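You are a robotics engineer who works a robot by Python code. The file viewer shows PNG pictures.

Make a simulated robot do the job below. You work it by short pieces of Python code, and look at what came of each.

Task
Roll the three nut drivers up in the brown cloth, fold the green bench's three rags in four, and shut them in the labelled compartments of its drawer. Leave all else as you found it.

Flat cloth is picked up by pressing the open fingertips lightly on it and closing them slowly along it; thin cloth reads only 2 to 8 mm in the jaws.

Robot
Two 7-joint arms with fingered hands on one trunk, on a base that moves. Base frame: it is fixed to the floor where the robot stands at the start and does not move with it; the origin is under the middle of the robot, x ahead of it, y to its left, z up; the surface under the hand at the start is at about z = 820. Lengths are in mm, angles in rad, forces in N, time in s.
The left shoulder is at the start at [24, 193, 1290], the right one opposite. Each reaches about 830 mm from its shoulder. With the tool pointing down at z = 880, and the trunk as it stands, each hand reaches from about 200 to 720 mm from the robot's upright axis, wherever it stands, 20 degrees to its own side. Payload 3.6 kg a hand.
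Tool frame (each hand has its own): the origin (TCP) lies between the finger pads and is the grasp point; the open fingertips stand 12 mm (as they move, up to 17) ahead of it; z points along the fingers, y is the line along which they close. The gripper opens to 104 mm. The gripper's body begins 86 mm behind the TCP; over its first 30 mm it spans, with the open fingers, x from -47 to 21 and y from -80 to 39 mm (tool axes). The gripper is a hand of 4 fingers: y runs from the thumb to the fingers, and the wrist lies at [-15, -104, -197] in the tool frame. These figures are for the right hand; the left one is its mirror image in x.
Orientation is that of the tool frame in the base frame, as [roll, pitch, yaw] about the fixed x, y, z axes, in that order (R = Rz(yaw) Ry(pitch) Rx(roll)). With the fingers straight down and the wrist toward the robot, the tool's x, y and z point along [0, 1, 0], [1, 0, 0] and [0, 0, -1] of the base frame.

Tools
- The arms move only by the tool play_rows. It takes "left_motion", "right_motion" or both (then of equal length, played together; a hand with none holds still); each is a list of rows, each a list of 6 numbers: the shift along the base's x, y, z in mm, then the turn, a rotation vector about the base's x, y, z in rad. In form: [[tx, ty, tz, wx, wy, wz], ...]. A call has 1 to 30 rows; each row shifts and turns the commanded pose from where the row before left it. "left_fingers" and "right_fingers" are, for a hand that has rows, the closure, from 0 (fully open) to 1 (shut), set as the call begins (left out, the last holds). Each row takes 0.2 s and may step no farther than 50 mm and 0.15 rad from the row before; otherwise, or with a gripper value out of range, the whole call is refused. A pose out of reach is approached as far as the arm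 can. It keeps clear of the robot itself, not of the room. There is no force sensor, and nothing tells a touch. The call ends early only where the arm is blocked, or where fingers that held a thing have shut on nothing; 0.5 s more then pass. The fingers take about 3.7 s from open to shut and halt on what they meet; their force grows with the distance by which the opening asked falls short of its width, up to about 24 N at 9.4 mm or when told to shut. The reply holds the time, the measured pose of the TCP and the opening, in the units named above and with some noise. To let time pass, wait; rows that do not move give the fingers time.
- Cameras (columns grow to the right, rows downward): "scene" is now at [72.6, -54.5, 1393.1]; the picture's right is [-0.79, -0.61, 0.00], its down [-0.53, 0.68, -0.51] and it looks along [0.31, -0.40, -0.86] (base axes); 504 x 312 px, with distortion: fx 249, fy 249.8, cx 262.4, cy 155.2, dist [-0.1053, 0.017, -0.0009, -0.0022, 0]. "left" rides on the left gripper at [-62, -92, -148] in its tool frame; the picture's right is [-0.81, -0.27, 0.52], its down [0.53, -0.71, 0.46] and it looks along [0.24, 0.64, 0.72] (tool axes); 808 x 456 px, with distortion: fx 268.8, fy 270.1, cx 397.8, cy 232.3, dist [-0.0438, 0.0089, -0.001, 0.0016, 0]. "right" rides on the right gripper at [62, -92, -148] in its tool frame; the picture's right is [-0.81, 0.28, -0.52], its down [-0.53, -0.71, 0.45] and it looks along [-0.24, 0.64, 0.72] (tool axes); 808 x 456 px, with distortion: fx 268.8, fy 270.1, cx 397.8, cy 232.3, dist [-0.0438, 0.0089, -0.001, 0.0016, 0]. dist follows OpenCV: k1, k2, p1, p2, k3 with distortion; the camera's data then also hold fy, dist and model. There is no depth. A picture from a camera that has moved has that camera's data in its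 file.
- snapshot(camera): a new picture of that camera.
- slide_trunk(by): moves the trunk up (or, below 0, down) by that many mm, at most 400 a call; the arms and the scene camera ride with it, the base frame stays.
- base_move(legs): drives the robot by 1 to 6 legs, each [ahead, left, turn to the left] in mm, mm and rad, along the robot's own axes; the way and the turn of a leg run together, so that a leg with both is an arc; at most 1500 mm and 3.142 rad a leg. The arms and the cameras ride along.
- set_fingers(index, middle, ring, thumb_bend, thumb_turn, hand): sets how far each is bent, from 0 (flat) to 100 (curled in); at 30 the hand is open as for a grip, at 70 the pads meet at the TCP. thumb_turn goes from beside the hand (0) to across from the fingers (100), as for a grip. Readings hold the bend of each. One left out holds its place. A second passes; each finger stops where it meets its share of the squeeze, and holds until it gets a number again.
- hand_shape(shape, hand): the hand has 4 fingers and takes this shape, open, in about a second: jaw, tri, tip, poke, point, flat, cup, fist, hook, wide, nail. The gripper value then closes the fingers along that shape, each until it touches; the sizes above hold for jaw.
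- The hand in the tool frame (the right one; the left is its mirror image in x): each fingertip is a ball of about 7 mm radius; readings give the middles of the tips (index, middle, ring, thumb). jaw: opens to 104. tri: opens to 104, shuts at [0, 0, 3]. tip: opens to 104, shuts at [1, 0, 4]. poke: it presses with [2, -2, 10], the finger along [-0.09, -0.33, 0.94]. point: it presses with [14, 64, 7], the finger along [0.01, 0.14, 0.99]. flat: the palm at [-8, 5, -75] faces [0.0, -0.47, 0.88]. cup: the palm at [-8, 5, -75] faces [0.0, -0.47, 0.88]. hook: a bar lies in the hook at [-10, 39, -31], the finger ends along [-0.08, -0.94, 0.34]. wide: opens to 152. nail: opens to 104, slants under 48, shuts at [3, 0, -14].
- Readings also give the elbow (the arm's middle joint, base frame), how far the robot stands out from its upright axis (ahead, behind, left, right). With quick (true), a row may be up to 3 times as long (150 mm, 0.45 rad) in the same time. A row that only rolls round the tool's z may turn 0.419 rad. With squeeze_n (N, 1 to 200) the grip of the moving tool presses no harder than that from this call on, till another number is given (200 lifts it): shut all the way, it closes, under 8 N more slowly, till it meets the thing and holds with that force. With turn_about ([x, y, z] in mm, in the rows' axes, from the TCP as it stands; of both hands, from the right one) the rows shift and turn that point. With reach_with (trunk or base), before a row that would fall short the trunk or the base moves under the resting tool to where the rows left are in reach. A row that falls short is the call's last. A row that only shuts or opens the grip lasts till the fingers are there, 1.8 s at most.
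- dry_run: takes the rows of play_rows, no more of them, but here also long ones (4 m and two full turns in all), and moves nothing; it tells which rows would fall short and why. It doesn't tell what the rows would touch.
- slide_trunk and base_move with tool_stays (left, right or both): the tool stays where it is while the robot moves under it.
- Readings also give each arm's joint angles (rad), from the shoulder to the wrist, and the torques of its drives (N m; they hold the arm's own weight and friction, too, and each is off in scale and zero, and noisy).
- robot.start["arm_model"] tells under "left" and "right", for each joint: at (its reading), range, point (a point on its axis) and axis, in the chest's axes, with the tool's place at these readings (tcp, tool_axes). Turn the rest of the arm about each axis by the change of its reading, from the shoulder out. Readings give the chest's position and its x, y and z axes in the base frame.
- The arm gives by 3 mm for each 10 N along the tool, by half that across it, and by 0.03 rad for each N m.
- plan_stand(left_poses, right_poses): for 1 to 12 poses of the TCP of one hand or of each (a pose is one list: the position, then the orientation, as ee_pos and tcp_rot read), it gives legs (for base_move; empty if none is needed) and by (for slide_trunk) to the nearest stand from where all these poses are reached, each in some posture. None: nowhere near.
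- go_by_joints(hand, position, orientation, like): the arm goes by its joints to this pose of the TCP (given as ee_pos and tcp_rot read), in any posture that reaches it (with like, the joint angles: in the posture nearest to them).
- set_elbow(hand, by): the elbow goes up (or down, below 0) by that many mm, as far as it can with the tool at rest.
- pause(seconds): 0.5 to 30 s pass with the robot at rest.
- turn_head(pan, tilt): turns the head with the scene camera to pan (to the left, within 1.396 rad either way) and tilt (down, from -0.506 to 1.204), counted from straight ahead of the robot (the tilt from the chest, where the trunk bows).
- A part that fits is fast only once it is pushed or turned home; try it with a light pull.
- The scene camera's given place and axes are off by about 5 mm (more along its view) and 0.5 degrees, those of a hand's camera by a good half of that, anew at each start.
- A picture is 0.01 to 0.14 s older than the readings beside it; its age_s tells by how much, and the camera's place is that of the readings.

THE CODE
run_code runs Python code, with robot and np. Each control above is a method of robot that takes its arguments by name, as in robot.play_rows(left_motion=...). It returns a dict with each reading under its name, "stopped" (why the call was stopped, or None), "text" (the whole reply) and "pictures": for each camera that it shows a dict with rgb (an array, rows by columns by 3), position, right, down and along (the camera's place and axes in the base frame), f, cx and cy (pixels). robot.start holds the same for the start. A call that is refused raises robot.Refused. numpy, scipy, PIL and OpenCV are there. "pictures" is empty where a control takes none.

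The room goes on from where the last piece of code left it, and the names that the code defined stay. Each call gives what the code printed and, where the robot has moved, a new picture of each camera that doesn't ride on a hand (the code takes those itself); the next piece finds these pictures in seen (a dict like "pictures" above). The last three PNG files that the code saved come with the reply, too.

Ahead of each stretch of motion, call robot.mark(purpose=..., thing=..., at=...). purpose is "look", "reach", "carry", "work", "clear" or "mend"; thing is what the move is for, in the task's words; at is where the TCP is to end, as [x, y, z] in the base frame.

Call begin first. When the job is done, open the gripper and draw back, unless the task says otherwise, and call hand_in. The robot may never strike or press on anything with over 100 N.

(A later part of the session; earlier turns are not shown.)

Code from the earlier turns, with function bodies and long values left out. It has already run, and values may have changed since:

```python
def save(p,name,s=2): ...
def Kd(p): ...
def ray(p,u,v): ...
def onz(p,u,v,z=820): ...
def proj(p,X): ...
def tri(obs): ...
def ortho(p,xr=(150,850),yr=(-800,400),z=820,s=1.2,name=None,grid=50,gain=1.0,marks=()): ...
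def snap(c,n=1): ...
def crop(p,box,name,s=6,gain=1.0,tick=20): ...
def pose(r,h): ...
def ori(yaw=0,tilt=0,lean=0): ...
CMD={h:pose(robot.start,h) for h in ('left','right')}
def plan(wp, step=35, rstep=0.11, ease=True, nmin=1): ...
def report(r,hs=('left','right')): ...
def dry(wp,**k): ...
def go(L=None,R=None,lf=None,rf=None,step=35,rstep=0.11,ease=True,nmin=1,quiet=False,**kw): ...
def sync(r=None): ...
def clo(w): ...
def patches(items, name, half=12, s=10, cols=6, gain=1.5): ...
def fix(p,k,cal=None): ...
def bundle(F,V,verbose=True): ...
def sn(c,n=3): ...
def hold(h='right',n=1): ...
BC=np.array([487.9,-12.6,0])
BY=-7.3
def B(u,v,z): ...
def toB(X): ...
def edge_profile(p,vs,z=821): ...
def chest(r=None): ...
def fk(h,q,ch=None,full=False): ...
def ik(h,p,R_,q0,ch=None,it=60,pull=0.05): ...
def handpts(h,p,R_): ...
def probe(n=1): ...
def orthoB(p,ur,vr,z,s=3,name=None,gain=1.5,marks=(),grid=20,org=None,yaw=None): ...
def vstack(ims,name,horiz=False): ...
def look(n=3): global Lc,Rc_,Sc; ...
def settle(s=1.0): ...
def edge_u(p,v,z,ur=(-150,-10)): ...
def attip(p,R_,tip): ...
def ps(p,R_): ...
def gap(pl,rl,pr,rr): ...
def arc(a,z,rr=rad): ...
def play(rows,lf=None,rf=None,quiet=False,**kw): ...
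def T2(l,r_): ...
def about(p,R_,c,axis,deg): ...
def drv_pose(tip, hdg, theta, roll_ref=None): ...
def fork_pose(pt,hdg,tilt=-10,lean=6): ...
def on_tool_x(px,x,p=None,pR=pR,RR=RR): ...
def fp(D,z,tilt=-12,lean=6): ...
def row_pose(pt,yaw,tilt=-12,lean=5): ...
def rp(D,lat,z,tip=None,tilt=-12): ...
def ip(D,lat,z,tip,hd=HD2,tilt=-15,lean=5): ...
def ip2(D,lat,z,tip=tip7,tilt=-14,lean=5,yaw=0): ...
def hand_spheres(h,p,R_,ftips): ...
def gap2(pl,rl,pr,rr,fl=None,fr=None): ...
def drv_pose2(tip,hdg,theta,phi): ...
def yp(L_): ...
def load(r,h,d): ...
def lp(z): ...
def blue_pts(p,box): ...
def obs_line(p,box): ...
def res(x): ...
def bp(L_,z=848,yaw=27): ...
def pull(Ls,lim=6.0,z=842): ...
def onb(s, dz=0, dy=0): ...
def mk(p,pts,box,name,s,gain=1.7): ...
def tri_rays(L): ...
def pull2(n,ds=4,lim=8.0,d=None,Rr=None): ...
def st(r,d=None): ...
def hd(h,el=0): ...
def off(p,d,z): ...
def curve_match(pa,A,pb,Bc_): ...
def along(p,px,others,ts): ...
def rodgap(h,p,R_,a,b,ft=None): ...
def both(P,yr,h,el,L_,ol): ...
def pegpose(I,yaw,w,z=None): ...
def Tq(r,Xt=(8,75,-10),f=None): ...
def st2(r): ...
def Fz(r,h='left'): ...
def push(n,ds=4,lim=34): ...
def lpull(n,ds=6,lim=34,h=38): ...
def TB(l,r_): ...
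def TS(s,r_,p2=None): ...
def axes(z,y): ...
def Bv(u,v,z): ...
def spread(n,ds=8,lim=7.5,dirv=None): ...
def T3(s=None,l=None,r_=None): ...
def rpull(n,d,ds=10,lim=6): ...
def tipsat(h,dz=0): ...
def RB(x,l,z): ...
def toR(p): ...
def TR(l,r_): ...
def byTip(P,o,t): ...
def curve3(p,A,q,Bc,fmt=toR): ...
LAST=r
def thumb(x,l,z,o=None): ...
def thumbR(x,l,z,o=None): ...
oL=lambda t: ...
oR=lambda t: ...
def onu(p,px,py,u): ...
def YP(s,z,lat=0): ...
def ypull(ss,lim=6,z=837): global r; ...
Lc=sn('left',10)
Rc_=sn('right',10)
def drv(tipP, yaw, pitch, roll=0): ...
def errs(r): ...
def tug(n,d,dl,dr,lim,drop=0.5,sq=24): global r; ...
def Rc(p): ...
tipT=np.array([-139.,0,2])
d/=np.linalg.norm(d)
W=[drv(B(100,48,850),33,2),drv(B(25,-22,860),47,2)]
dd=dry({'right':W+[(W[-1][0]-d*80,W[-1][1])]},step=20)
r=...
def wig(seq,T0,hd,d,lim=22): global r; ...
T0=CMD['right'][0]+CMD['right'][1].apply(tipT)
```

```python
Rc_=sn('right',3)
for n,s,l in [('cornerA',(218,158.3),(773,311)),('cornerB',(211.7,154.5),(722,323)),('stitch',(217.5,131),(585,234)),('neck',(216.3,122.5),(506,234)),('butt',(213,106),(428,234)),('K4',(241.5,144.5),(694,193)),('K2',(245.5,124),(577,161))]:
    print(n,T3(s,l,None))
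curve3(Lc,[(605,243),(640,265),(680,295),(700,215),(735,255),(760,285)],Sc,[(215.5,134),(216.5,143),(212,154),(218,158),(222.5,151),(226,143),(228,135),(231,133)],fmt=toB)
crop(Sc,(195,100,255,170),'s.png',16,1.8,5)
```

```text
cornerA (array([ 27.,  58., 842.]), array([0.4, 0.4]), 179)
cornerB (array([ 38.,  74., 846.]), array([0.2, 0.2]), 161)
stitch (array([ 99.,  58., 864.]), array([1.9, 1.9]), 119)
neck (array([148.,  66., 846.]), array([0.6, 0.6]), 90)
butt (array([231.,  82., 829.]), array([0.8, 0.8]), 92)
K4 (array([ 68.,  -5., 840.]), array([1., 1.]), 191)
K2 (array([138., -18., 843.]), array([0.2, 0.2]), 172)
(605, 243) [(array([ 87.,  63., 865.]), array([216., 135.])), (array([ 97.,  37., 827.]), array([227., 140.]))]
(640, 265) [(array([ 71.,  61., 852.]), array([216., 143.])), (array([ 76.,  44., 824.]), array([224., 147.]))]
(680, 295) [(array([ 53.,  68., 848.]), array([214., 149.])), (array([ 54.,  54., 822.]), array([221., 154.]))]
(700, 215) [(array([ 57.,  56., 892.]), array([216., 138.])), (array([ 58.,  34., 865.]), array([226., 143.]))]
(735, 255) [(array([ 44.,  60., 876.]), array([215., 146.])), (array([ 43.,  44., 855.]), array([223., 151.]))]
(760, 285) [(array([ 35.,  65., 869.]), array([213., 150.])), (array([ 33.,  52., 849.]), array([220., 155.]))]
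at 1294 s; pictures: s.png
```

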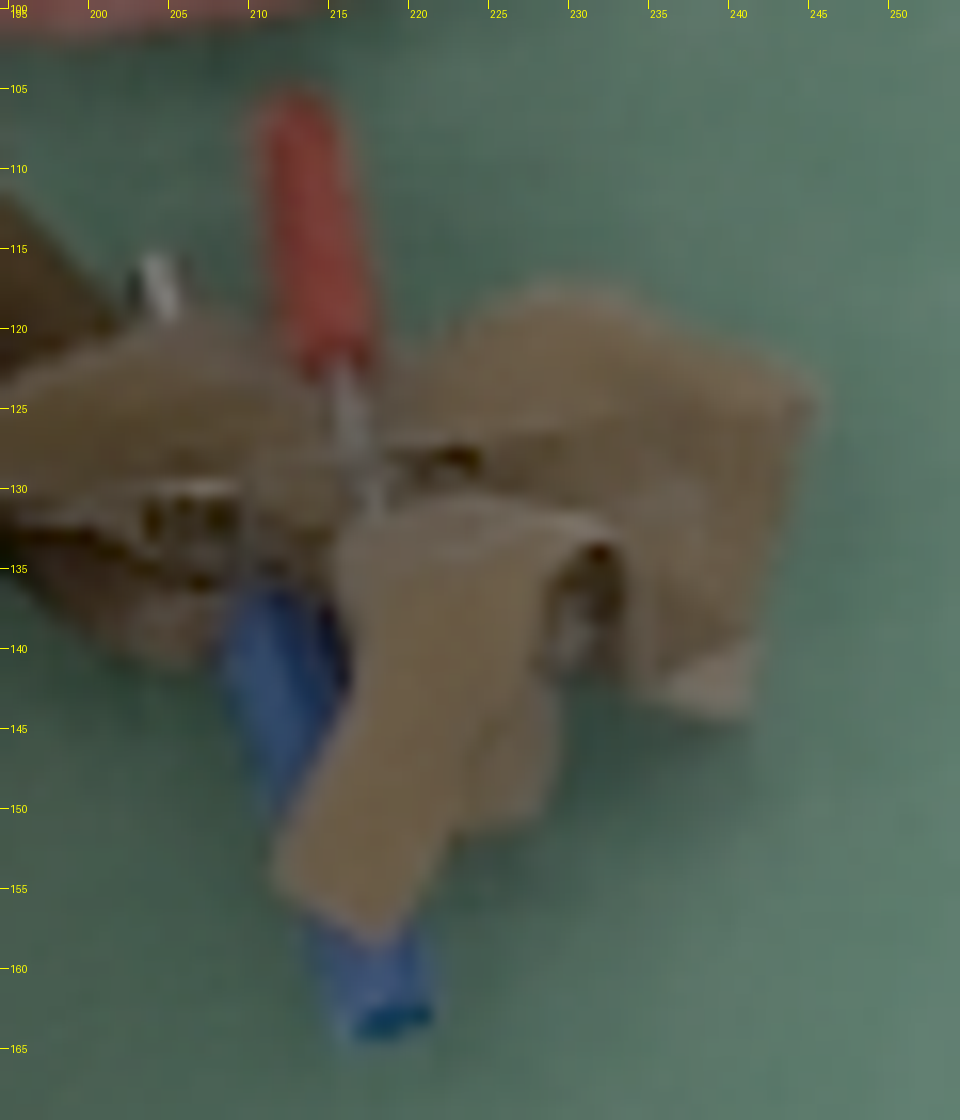

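```python
look(3)
save(Sc,'s.png',3); save(Lc,'l.png',2); save(Rc_,'r.png',2)
for h in CMD: print(h,toB(CMD[h][0]).round(),LAST[h+'_gripper_width'])
print(LAST['text'][:1800])
```

```text
left [180. 145. 873.] 0.0
right [ -82. -132.  888.] 0.0
clock: 1293.3
left_ee_pos: [685.3, 108.7, 873.2]
left_tcp_rot: [2.965, 0.067, 0.908]
left_gripper_width: 0.0
left_shape: jaw
left_bend: [67.0, 71.0, 72.0, 70.0, 100.0]
left_fingertips: [[-7.2, 4.9, 5.3], [11.5, 2.6, 2.9], [28.0, 0.6, 0.3], [0.1, -5.3, 2.1]]
left_joint angles: [1.679, 0.33, -2.419, 0.885, 0.401, 0.253, 1.597]
left_joint torques: [18.99, -0.54, 4.57, -3.11, 0.57, 0.08, -0.12]
left_elbow: [376.0, 276.0, 1229.0]
right_ee_pos: [390.2, -133.1, 888.0]
right_tcp_rot: [3.106, -0.195, -2.475]
right_gripper_width: 0.0
right_shape: jaw
right_bend: [70.0, 71.0, 71.0, 71.0, 100.0]
right_fingertips: [[5.3, 5.5, 4.9], [-9.9, 1.3, 3.0], [-28.5, 4.8, -0.2], [-0.1, -2.5, 2.1]]
right_joint angles: [1.185, 0.714, -1.349, 1.543, 1.82, -1.466, -1.457]
right_joint torques: [11.03, 3.64, 4.87, 2.47, 0.63, -0.02, -0.16]
right_elbow: [291.0, -375.0, 1146.0]
left joints allow a turn about the tool's z of: [0.349, -1.92]
right joints allow a turn about the tool's z of: [2.793, -2.094]
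trunk travel left (down, up): [-510.0, 27.0]
robot x, y, heading: [55.7, -4.3, -0.001]
stands out: [680.0, 260.0, 350.0, 450.0]
chest position: [60.5, -0.1, 1292.4]
chest axes: [[0.9733, 0.0, -0.2294], [0.0, 1.0, 0.0], [0.2294, -0.0001, 0.9733]]
head pan, tilt: [-0.201, 1.0]
stopped in row 1 (right hand): the held thing left the tool; the commanded pose is now the measured one
at 1294 s; pictures: s.png, l.png, r.png
```

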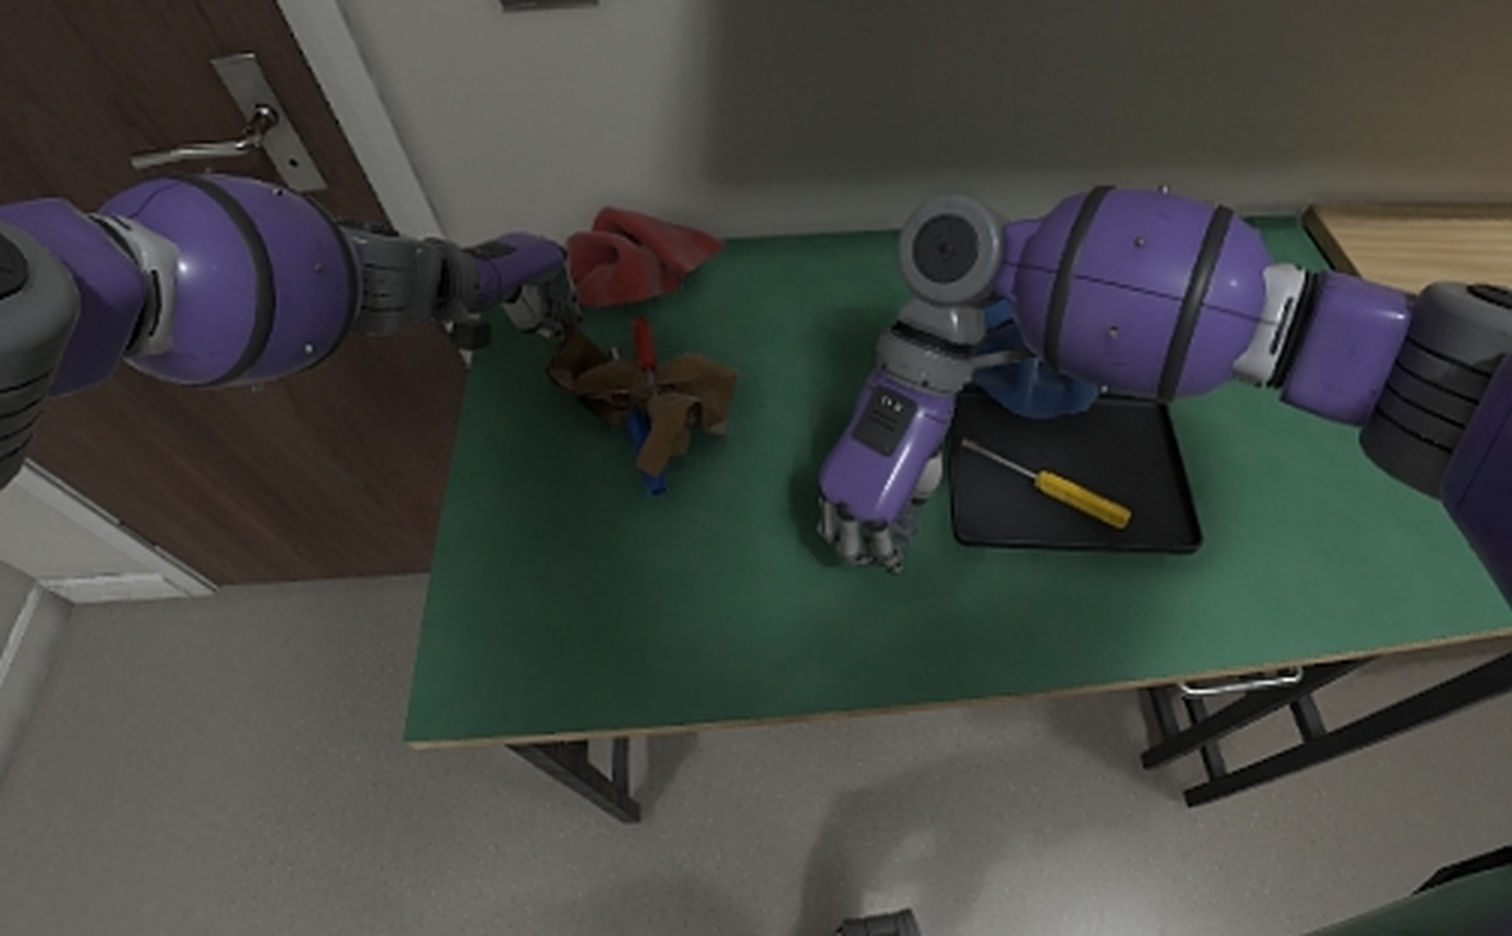

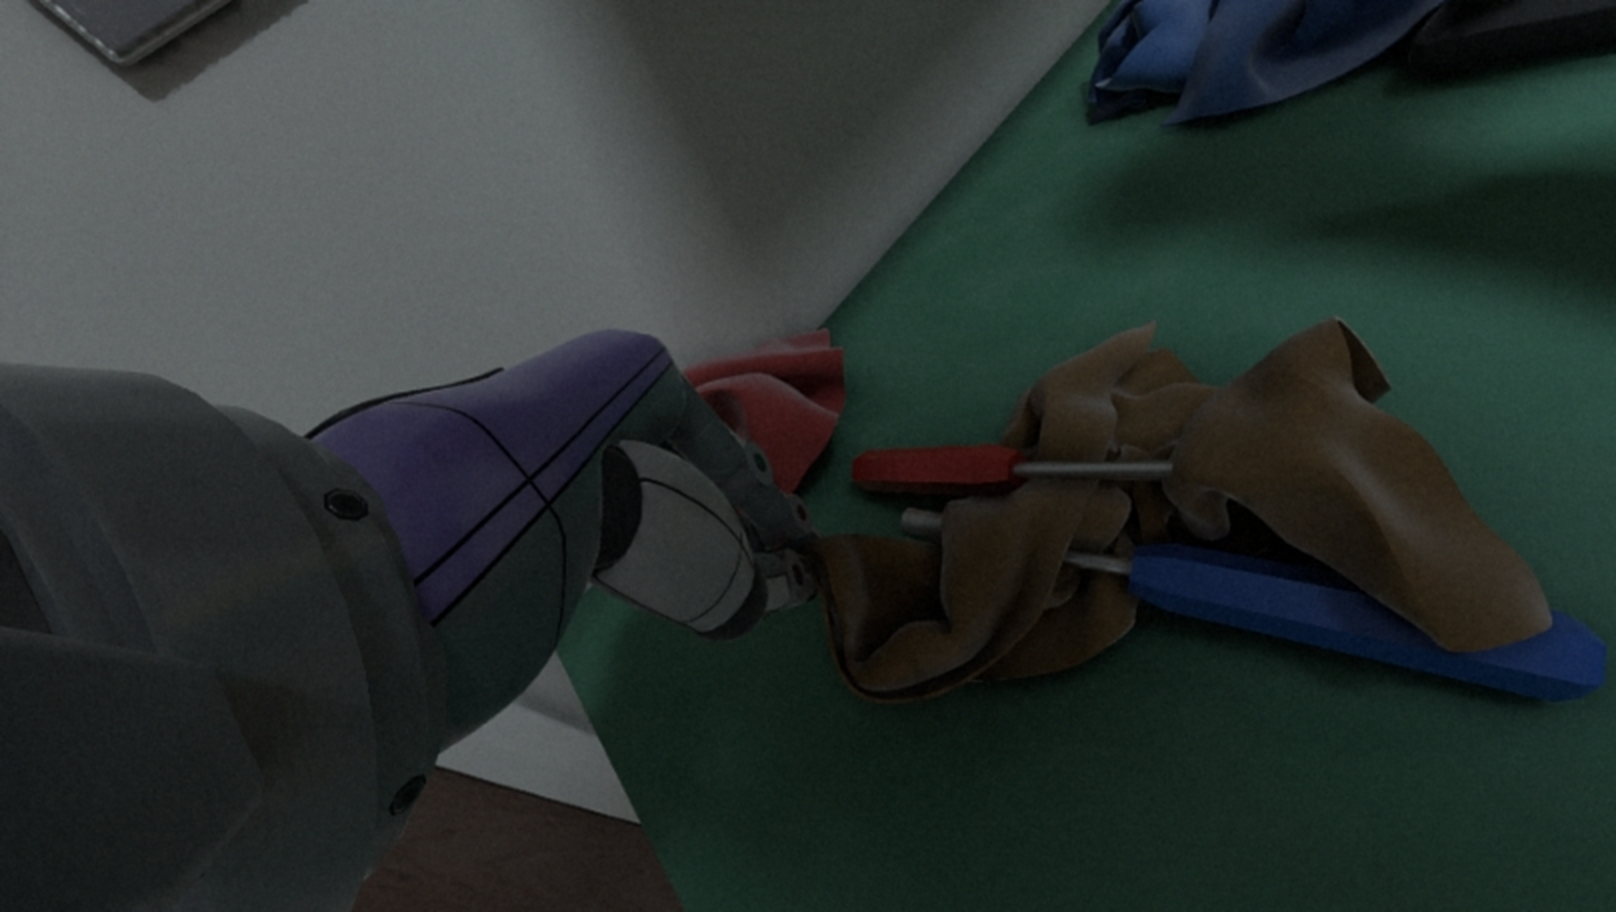

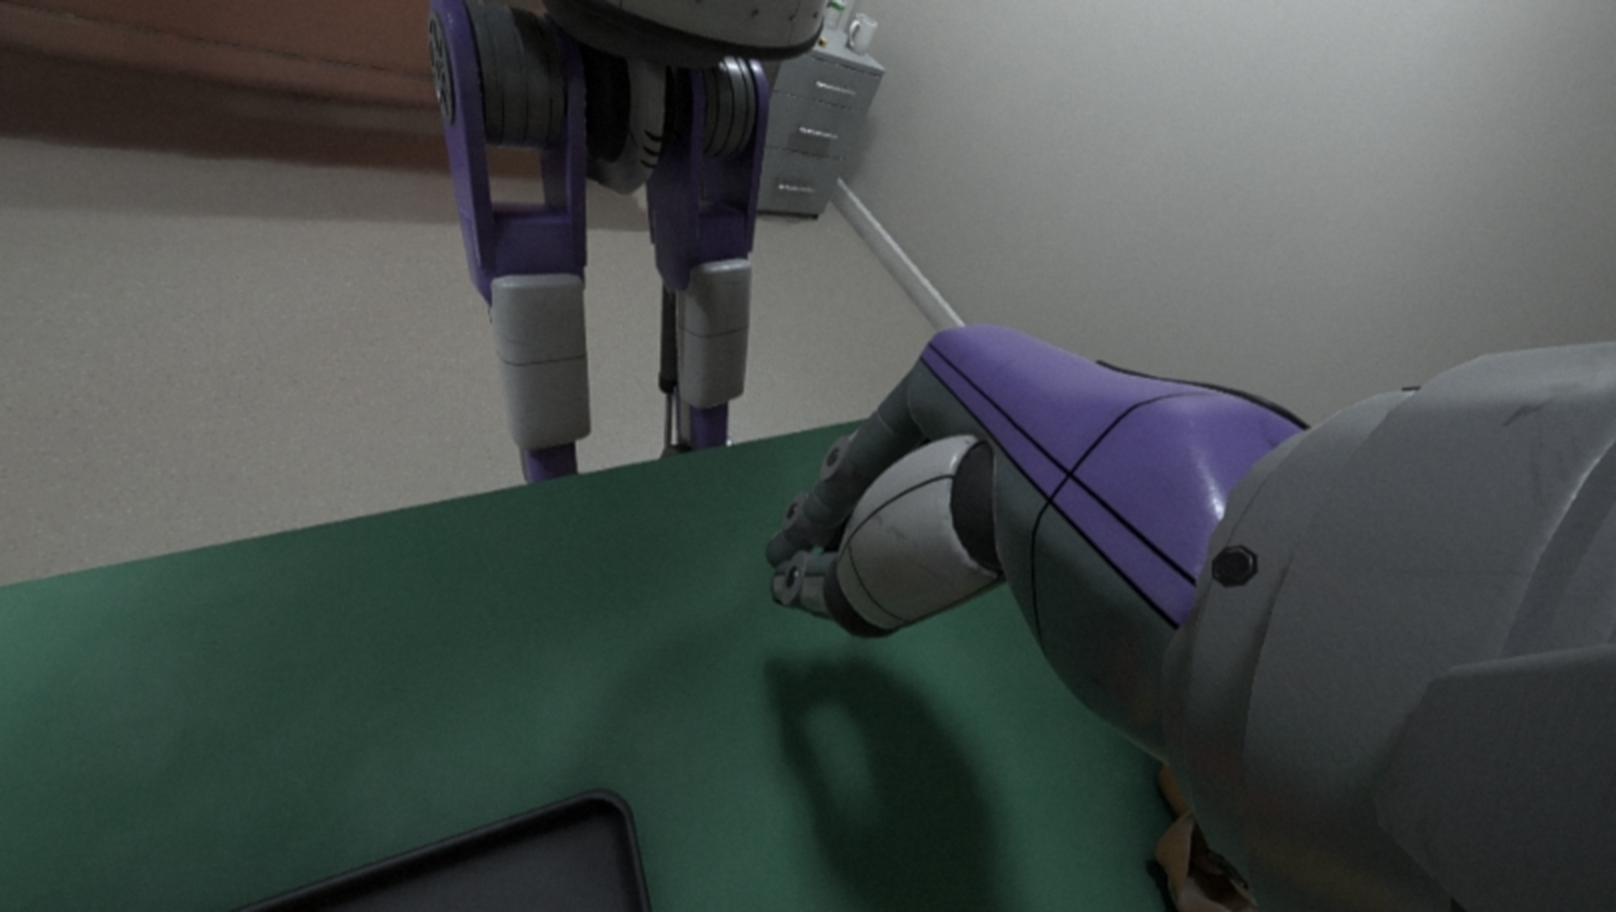

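```python
Lc=sn('left',8); Sc=sn('scene',10)
crop(Lc,(420,140,808,370),'a.png',4,1.9)
crop(Sc,(170,90,260,175),'b.png',13,1.9,10)
```

```text
at 1294 s; pictures: a.png, b.png
```

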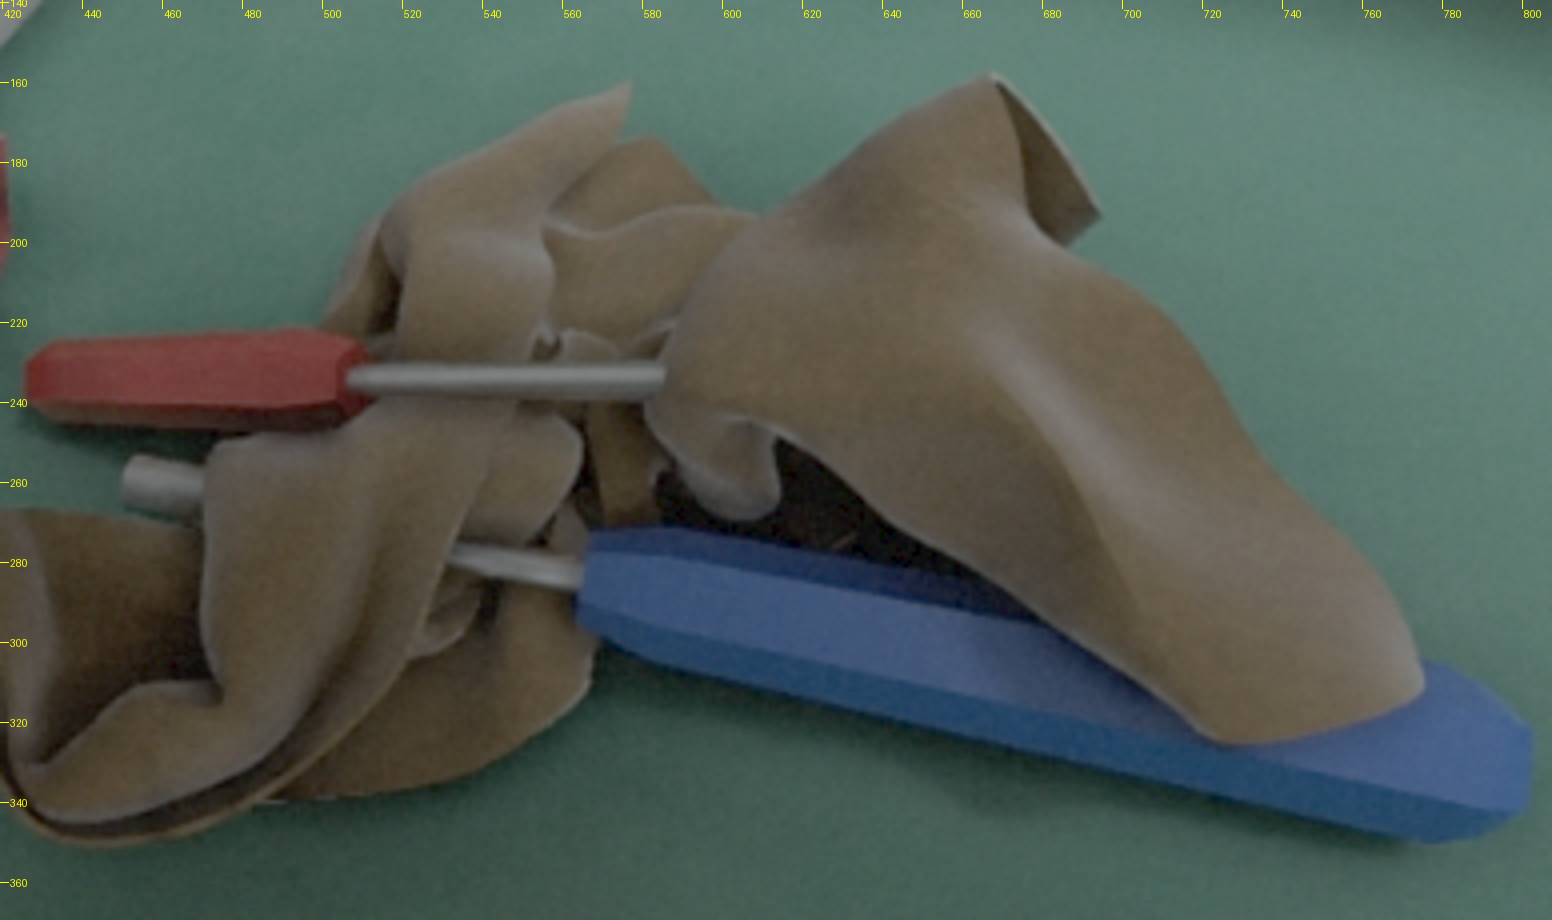

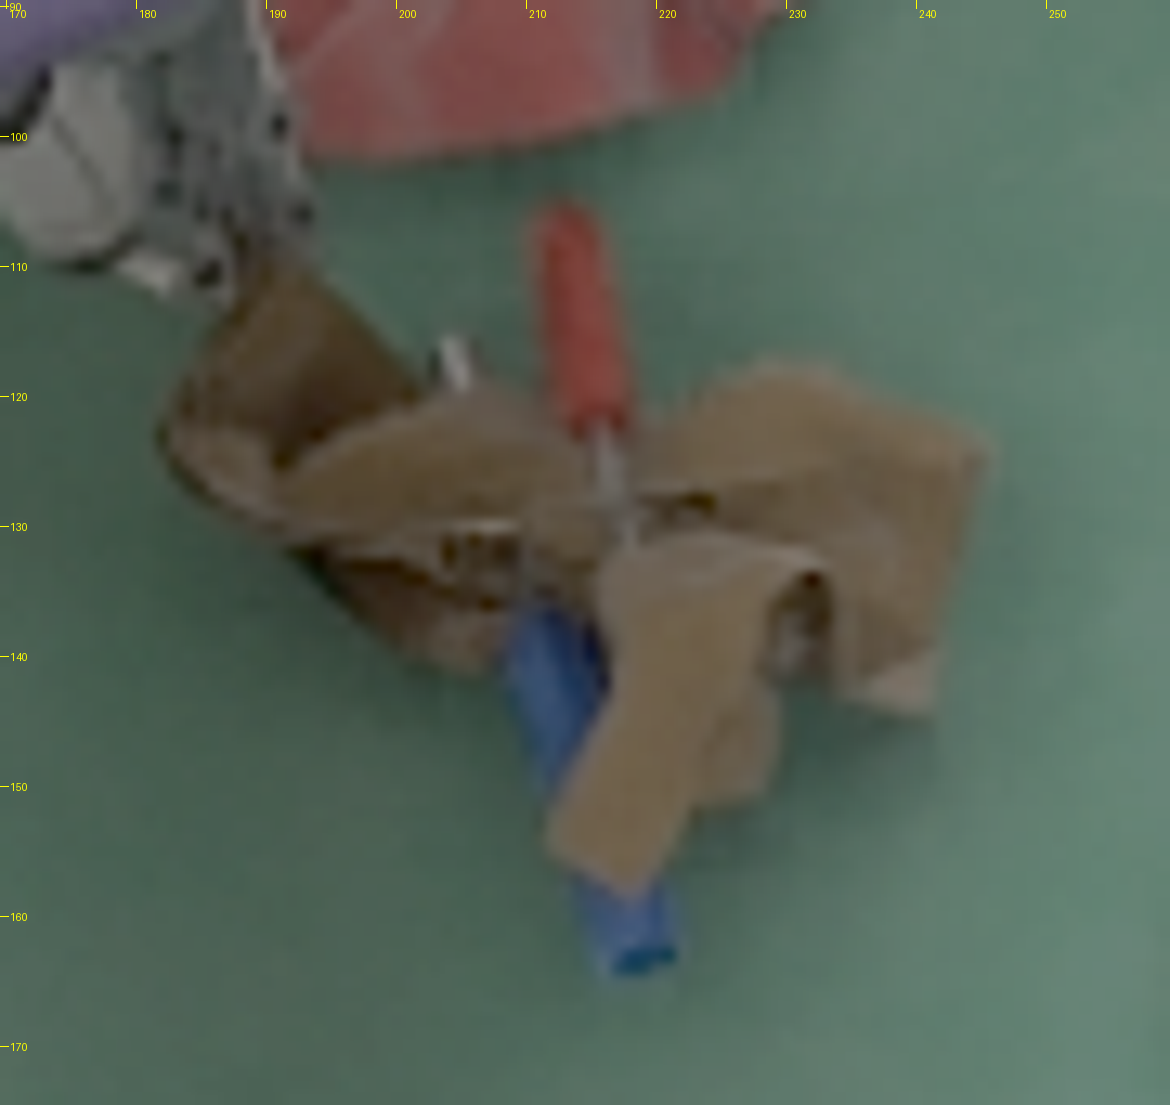

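```python
for psi,tl,ln in [(90,-15,0),(70,-15,0),(45,-15,0),(90,-20,-15),(90,-20,15)]:
    o=ori(BY+psi,tl,ln)
    for P in [B(45,30,915),B(55,55,856)]:
        print(psi,tl,ln,toB(P).round(),gap2(*CMD['left'],P,o), 'z',toB(BC+o.apply([0,0,1])).round(2),'x',toB(BC+o.apply([1,0,0])).round(2))
dry({'right':[(B(45,30,915),ori(BY+90,-15,0)),(B(55,55,856),ori(BY+90,-15,0))]})
```

```text
90 -15 0 [ 45.  30. 915.] (np.float64(86.1), 28, 9) z [ 0.    0.26 -0.97] x [-1. -0. -0.]
90 -15 0 [ 55.  55. 856.] (np.float64(80.6), 28, 15) z [ 0.    0.26 -0.97] x [-1. -0. -0.]
70 -15 0 [ 45.  30. 915.] (np.float64(89.3), 28, 4) z [ 0.09  0.24 -0.97] x [-0.94  0.34  0.  ]
70 -15 0 [ 55.  55. 856.] (np.float64(78.8), 28, 15) z [ 0.09  0.24 -0.97] x [-0.94  0.34  0.  ]
45 -15 0 [ 45.  30. 915.] (np.float64(87.3), 28, 4) z [ 0.18  0.18 -0.97] x [-0.71  0.71  0.  ]
45 -15 0 [ 55.  55. 856.] (np.float64(76.7), 28, 15) z [ 0.18  0.18 -0.97] x [-0.71  0.71  0.  ]
90 -20 -15 [ 45.  30. 915.] (np.float64(93.2), 28, 12) z [ 0.26  0.33 -0.91] x [-0.97  0.09 -0.24]
90 -20 -15 [ 55.  55. 856.] (np.float64(87.4), 28, 9) z [ 0.26  0.33 -0.91] x [-0.97  0.09 -0.24]
90 -20 15 [ 45.  30. 915.] (np.float64(94.1), 28, 9) z [-0.26  0.33 -0.91] x [-0.97 -0.09  0.24]
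90 -20 15 [ 55.  55. 856.] (np.float64(89.3), 30, 13) z [-0.26  0.33 -0.91] x [-0.97 -0.09  0.24]
dry 12 every row is in reach
right fingertips at the last pose, as now bent (base frame): [[544.0, 42.0, 853.0], [561.0, 37.0, 854.0], [578.0, 36.0, 857.0], [549.0, 31.0, 853.0]]
at 1294 s; pictures: scene
```

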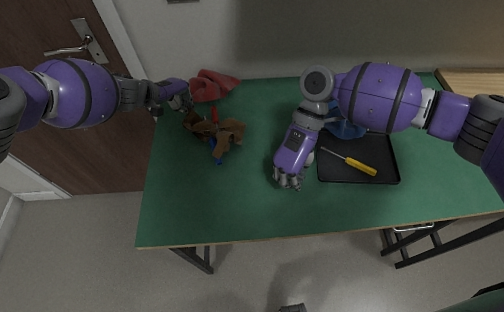

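```python
robot.mark(purpose='mend',thing='brown cloth (flap on the red nut driver)',at=B(45,35,905).tolist())
tgt=[(B(-10,-50,915),ori(BY+110,-10,0)),(B(45,35,905),ori(BY+90,-10,0))]
r=go(R=tgt,rf=clo(56),quiet=True)
print(r['stopped'],toB(pose(r,'right')[0]).round())
if r['stopped']:
    r=go(R=tgt,rf=clo(56),quiet=True); print(r['stopped'],toB(pose(r,'right')[0]).round())
look(6)
save(Rc_,'r.png',2); crop(Lc,(420,100,808,370),'a.png',4,1.9)
print(r['right_gripper_width'],r['right_fingertips'])
```

```text
None [ 45.  36. 905.]
55.2 [[6.1, 35.4, 3.7], [-11.3, 34.8, 3.4], [-27.7, 34.5, -0.7], [0.3, -35.4, 3.1]]
at 1296 s; pictures: scene, r.png, a.png
```

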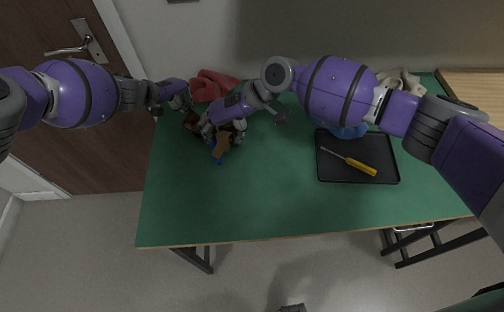

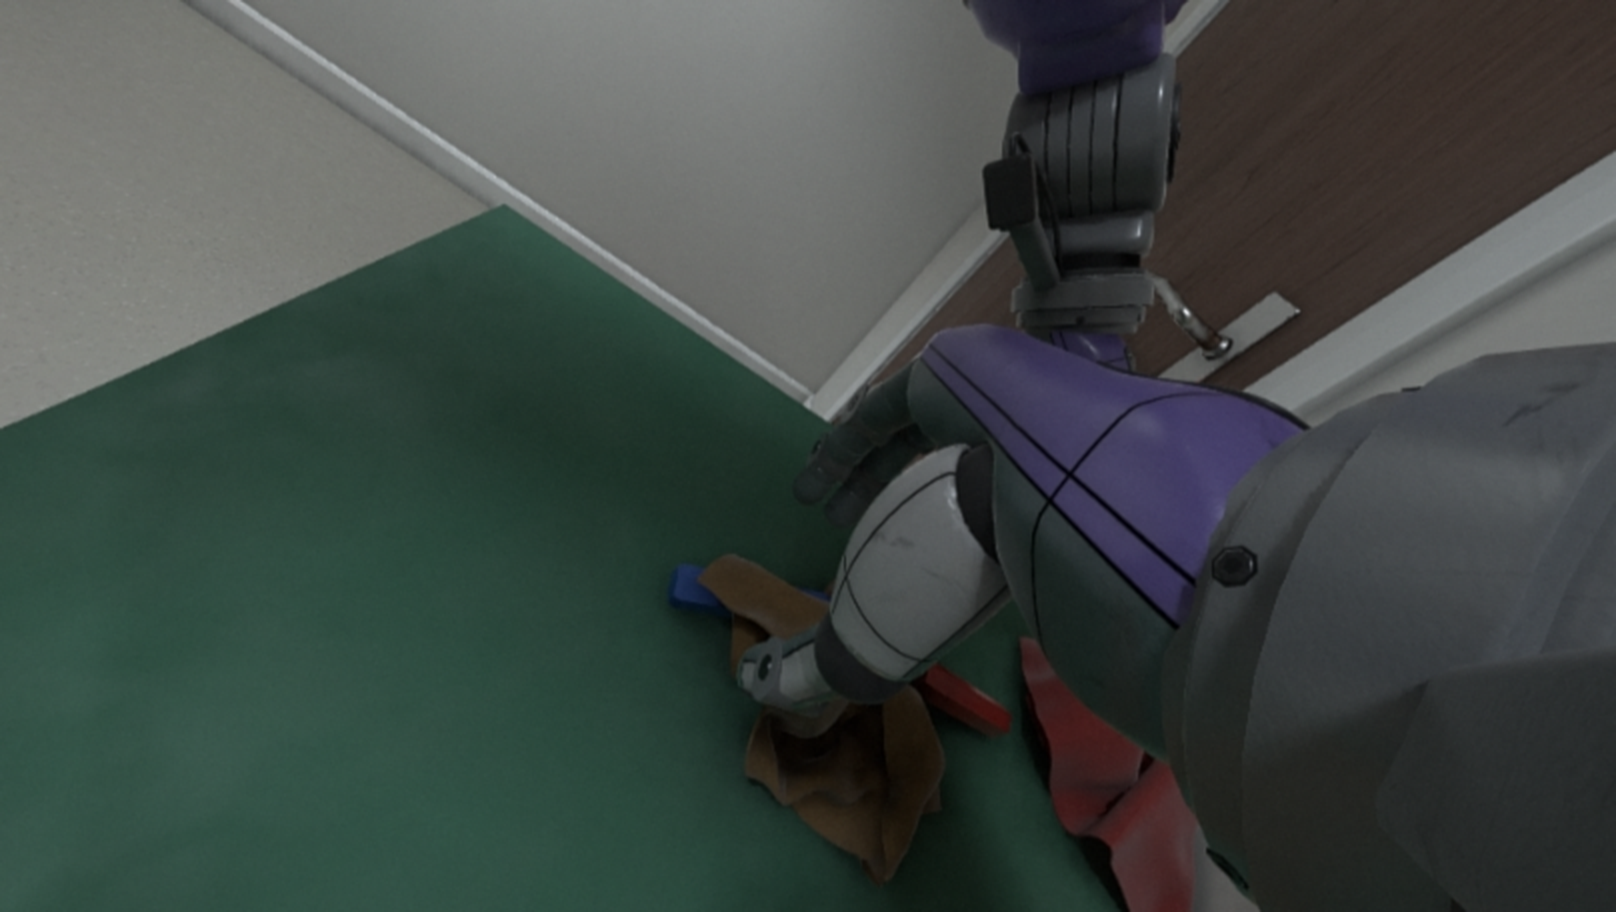

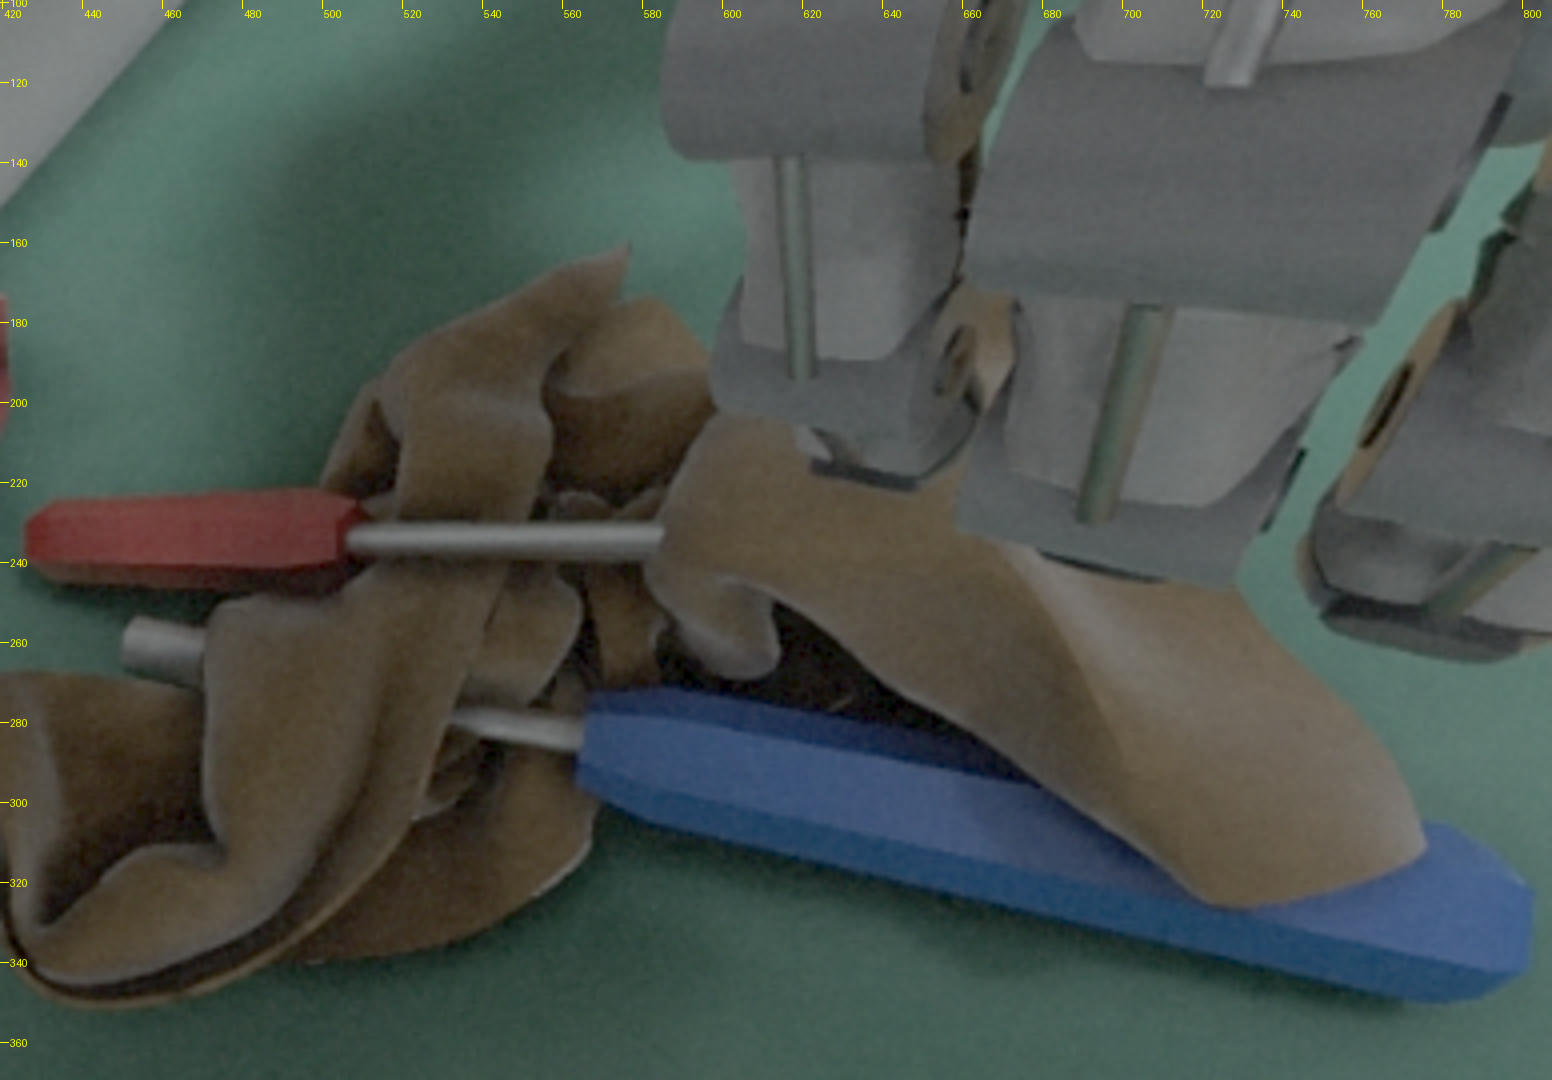

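```python
crop(Rc_,(325,255,485,450),'b.png',6,2.0,10)
print('K1 tip a',T3(s=(218,158.5),l=(775,311),r_=(350,289)))
print('K1 tip b',T3(s=(211.5,155),l=(724,325),r_=(366,277)))
```

```text
K1 tip a (array([ 28.,  57., 841.]), array([0.7, 1.2, 1.4]), 179)
K1 tip b (array([ 38.,  74., 845.]), array([0.7, 0.5, 0.4]), 162)
at 1296 s; pictures: b.png
```

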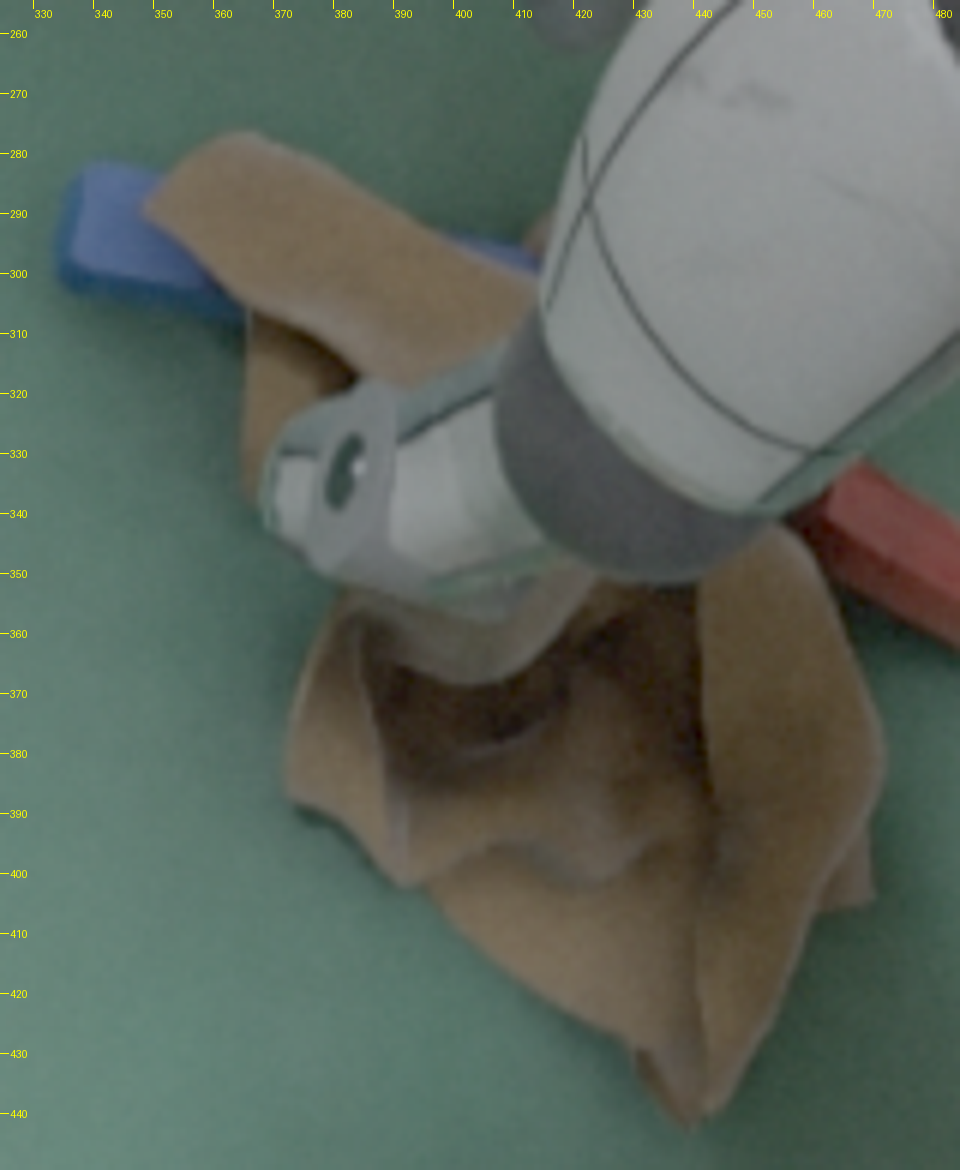

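```python
_=curve3(Lc,[(612,246),(645,268),(680,294),(705,312)],Sc,[(215.5,133),(216.7,141),(214,149),(211.5,155)],fmt=toB)
print()
_=curve3(Lc,[(755,277),(735,252),(712,218),(685,201),(676,185),(668,160)],Sc,[(218,158.5),(223,150),(226,144),(228,139),(229.5,135),(232,133)],fmt=toB)
print()
_=curve3(Lc,[(645,268),(680,294),(705,312)],Rc_,[(415,302),(397,293),(380,283),(366,277)],fmt=toB)
_=curve3(Lc,[(755,277),(735,252),(712,218)],Rc_,[(350,289),(366,305),(378,310),(386,318)],fmt=toB)
print('blue butt',T3(s=(219,163),l=(795,330),r_=(336,292)))
```

```text
(612, 246) [(array([ 84.,  61., 862.]), array([216., 137.]))]
(645, 268) [(array([ 70.,  63., 854.]), array([216., 143.]))]
(680, 294) [(array([ 54.,  68., 849.]), array([214., 148.]))]
(705, 312) [(array([ 44.,  72., 847.]), array([213., 152.]))]

(755, 277) [(array([ 35.,  50., 850.]), array([221., 154.]))]
(735, 252) [(array([ 44.,  43., 856.]), array([223., 150.]))]
(712, 218) [(array([ 54.,  34., 865.]), array([226., 145.]))]
(685, 201) [(array([ 66.,  29., 869.]), array([228., 140.]))]
(676, 185) [(array([ 71.,  26., 875.]), array([229., 137.]))]
(668, 160) [(array([ 77.,  17., 882.]), array([232., 133.]))]

(645, 268) [(array([ 69.,  65., 857.]), array([399., 294.]))]
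(680, 294) [(array([ 54.,  70., 852.]), array([383., 285.]))]
(705, 312) [(array([ 44.,  72., 848.]), array([373., 280.]))]
(755, 277) [(array([ 35.,  48., 848.]), array([357., 296.]))]
(735, 252) [(array([ 44.,  41., 853.]), array([366., 305.]))]
(712, 218) [(array([ 54.,  33., 864.]), array([382., 314.])), (array([ 55.,  33., 864.]), array([383., 315.]))]
blue butt (array([ 20.,  56., 829.]), array([1.1, 1.4, 1.4]), 189)
at 1296 s; pictures: none, as the robot has not moved
```

```python
robot.mark(purpose='mend',thing='brown cloth (flap on the red nut driver)',at=B(49,49,856).tolist())
oF=ori(BY+92,-3,0)
print(gap2(*CMD['left'],B(49,49,856),oF))
r=go(R=[(B(48,48,885),oF),(B(49,49,856),oF)],step=[20,12],quiet=True)
print(r['stopped'],errs(r)[1].round(1))
r=play(hold('right',4),rf=clo(20),squeeze_n=7,quiet=True)
print(r['right_gripper_width'],r['right_bend'])
look(5)
crop(Lc,(420,100,808,370),'a.png',4,1.9); crop(Rc_,(300,200,520,450),'b.png',4,2.0,10)
```

```text
(np.float64(69.5), 28, 19)
None [ 0.   0.2 -0.2]
16.8 [66.0, 65.0, 68.0, 64.0, 100.0]
at 1300 s; pictures: scene, a.png, b.png
```

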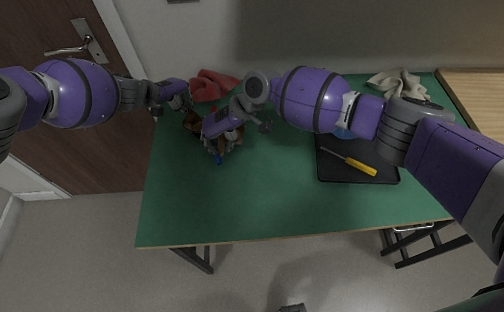

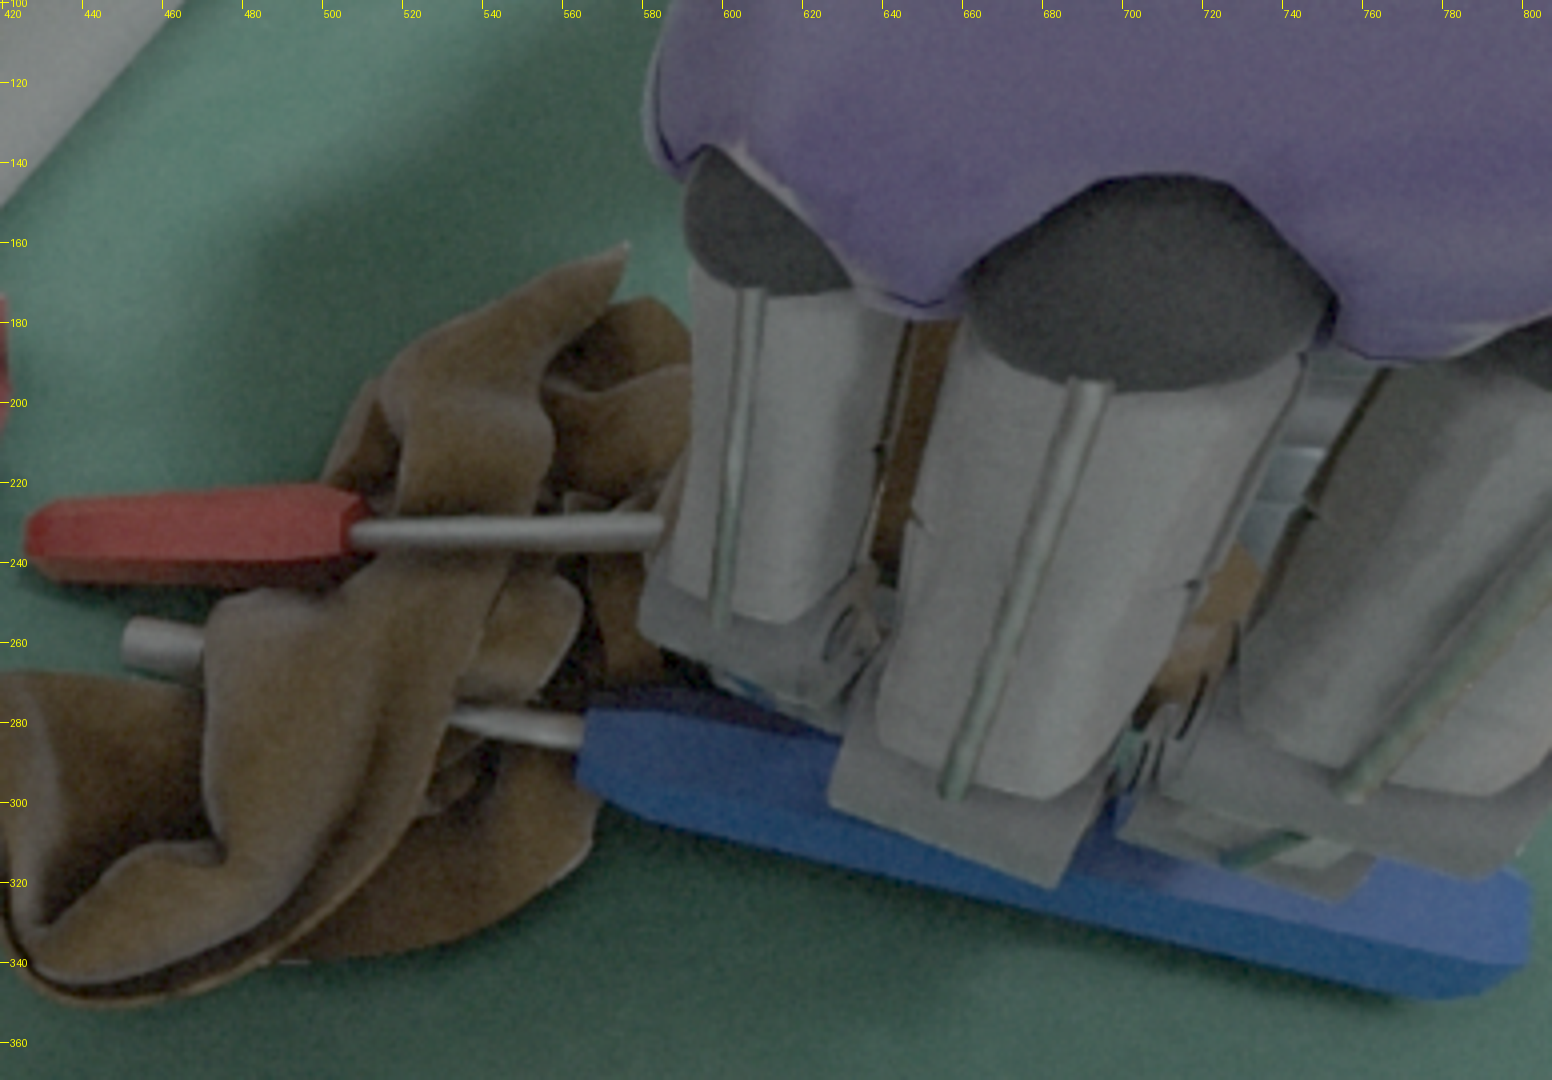

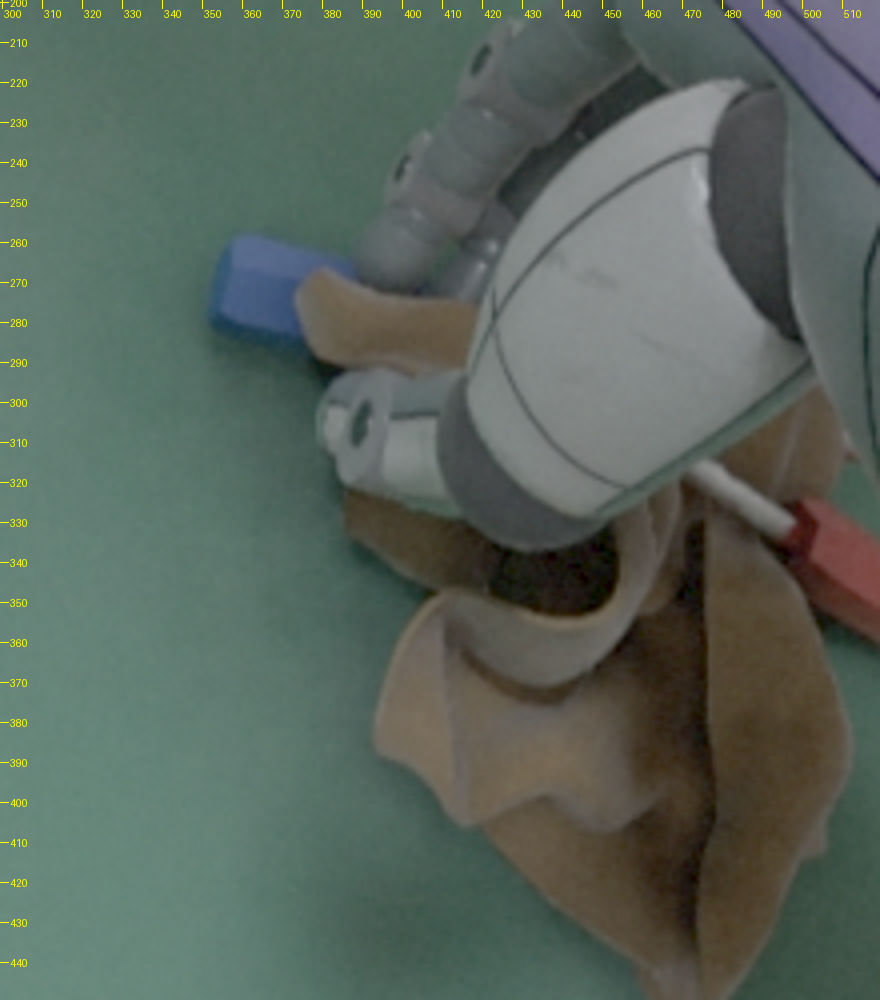

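```python
r=play(hold('right',2),rf=1,squeeze_n=24,quiet=True)
print(r['right_gripper_width'],r['right_bend'],r['stopped'])
oF2=ori(BY+92,-10,-15)
robot.mark(purpose='mend',thing='brown cloth (flap on the red nut driver)',at=B(15,20,920).tolist())
r=go(L=[(B(172,165,866),CMD['left'][1]),(B(160,190,850),CMD['left'][1])],R=[(B(40,42,890),ori(BY+92,-6,-7)),(B(15,20,920),oF2)],step=14,quiet=True)
print(r['stopped'],r['right_gripper_width'],r['right_bend'],[e.round(1) for e in errs(r)])
look(5)
crop(Lc,(400,60,808,400),'a.png',4,1.9); crop(Rc_,(300,200,560,456),'b.png',4,2.0,10); crop(Sc,(160,70,290,190),'c.png',8,1.9,10)
```

```text
8.1 [69.0, 71.0, 70.0, 68.0, 100.0] None
None 1.7 [69.0, 70.0, 71.0, 70.0, 100.0] [array([-0.3, -0.7,  0.6]), array([-0.4, -0.1, -0.4])]
at 1304 s; pictures: scene, a.png, b.png, c.png
```

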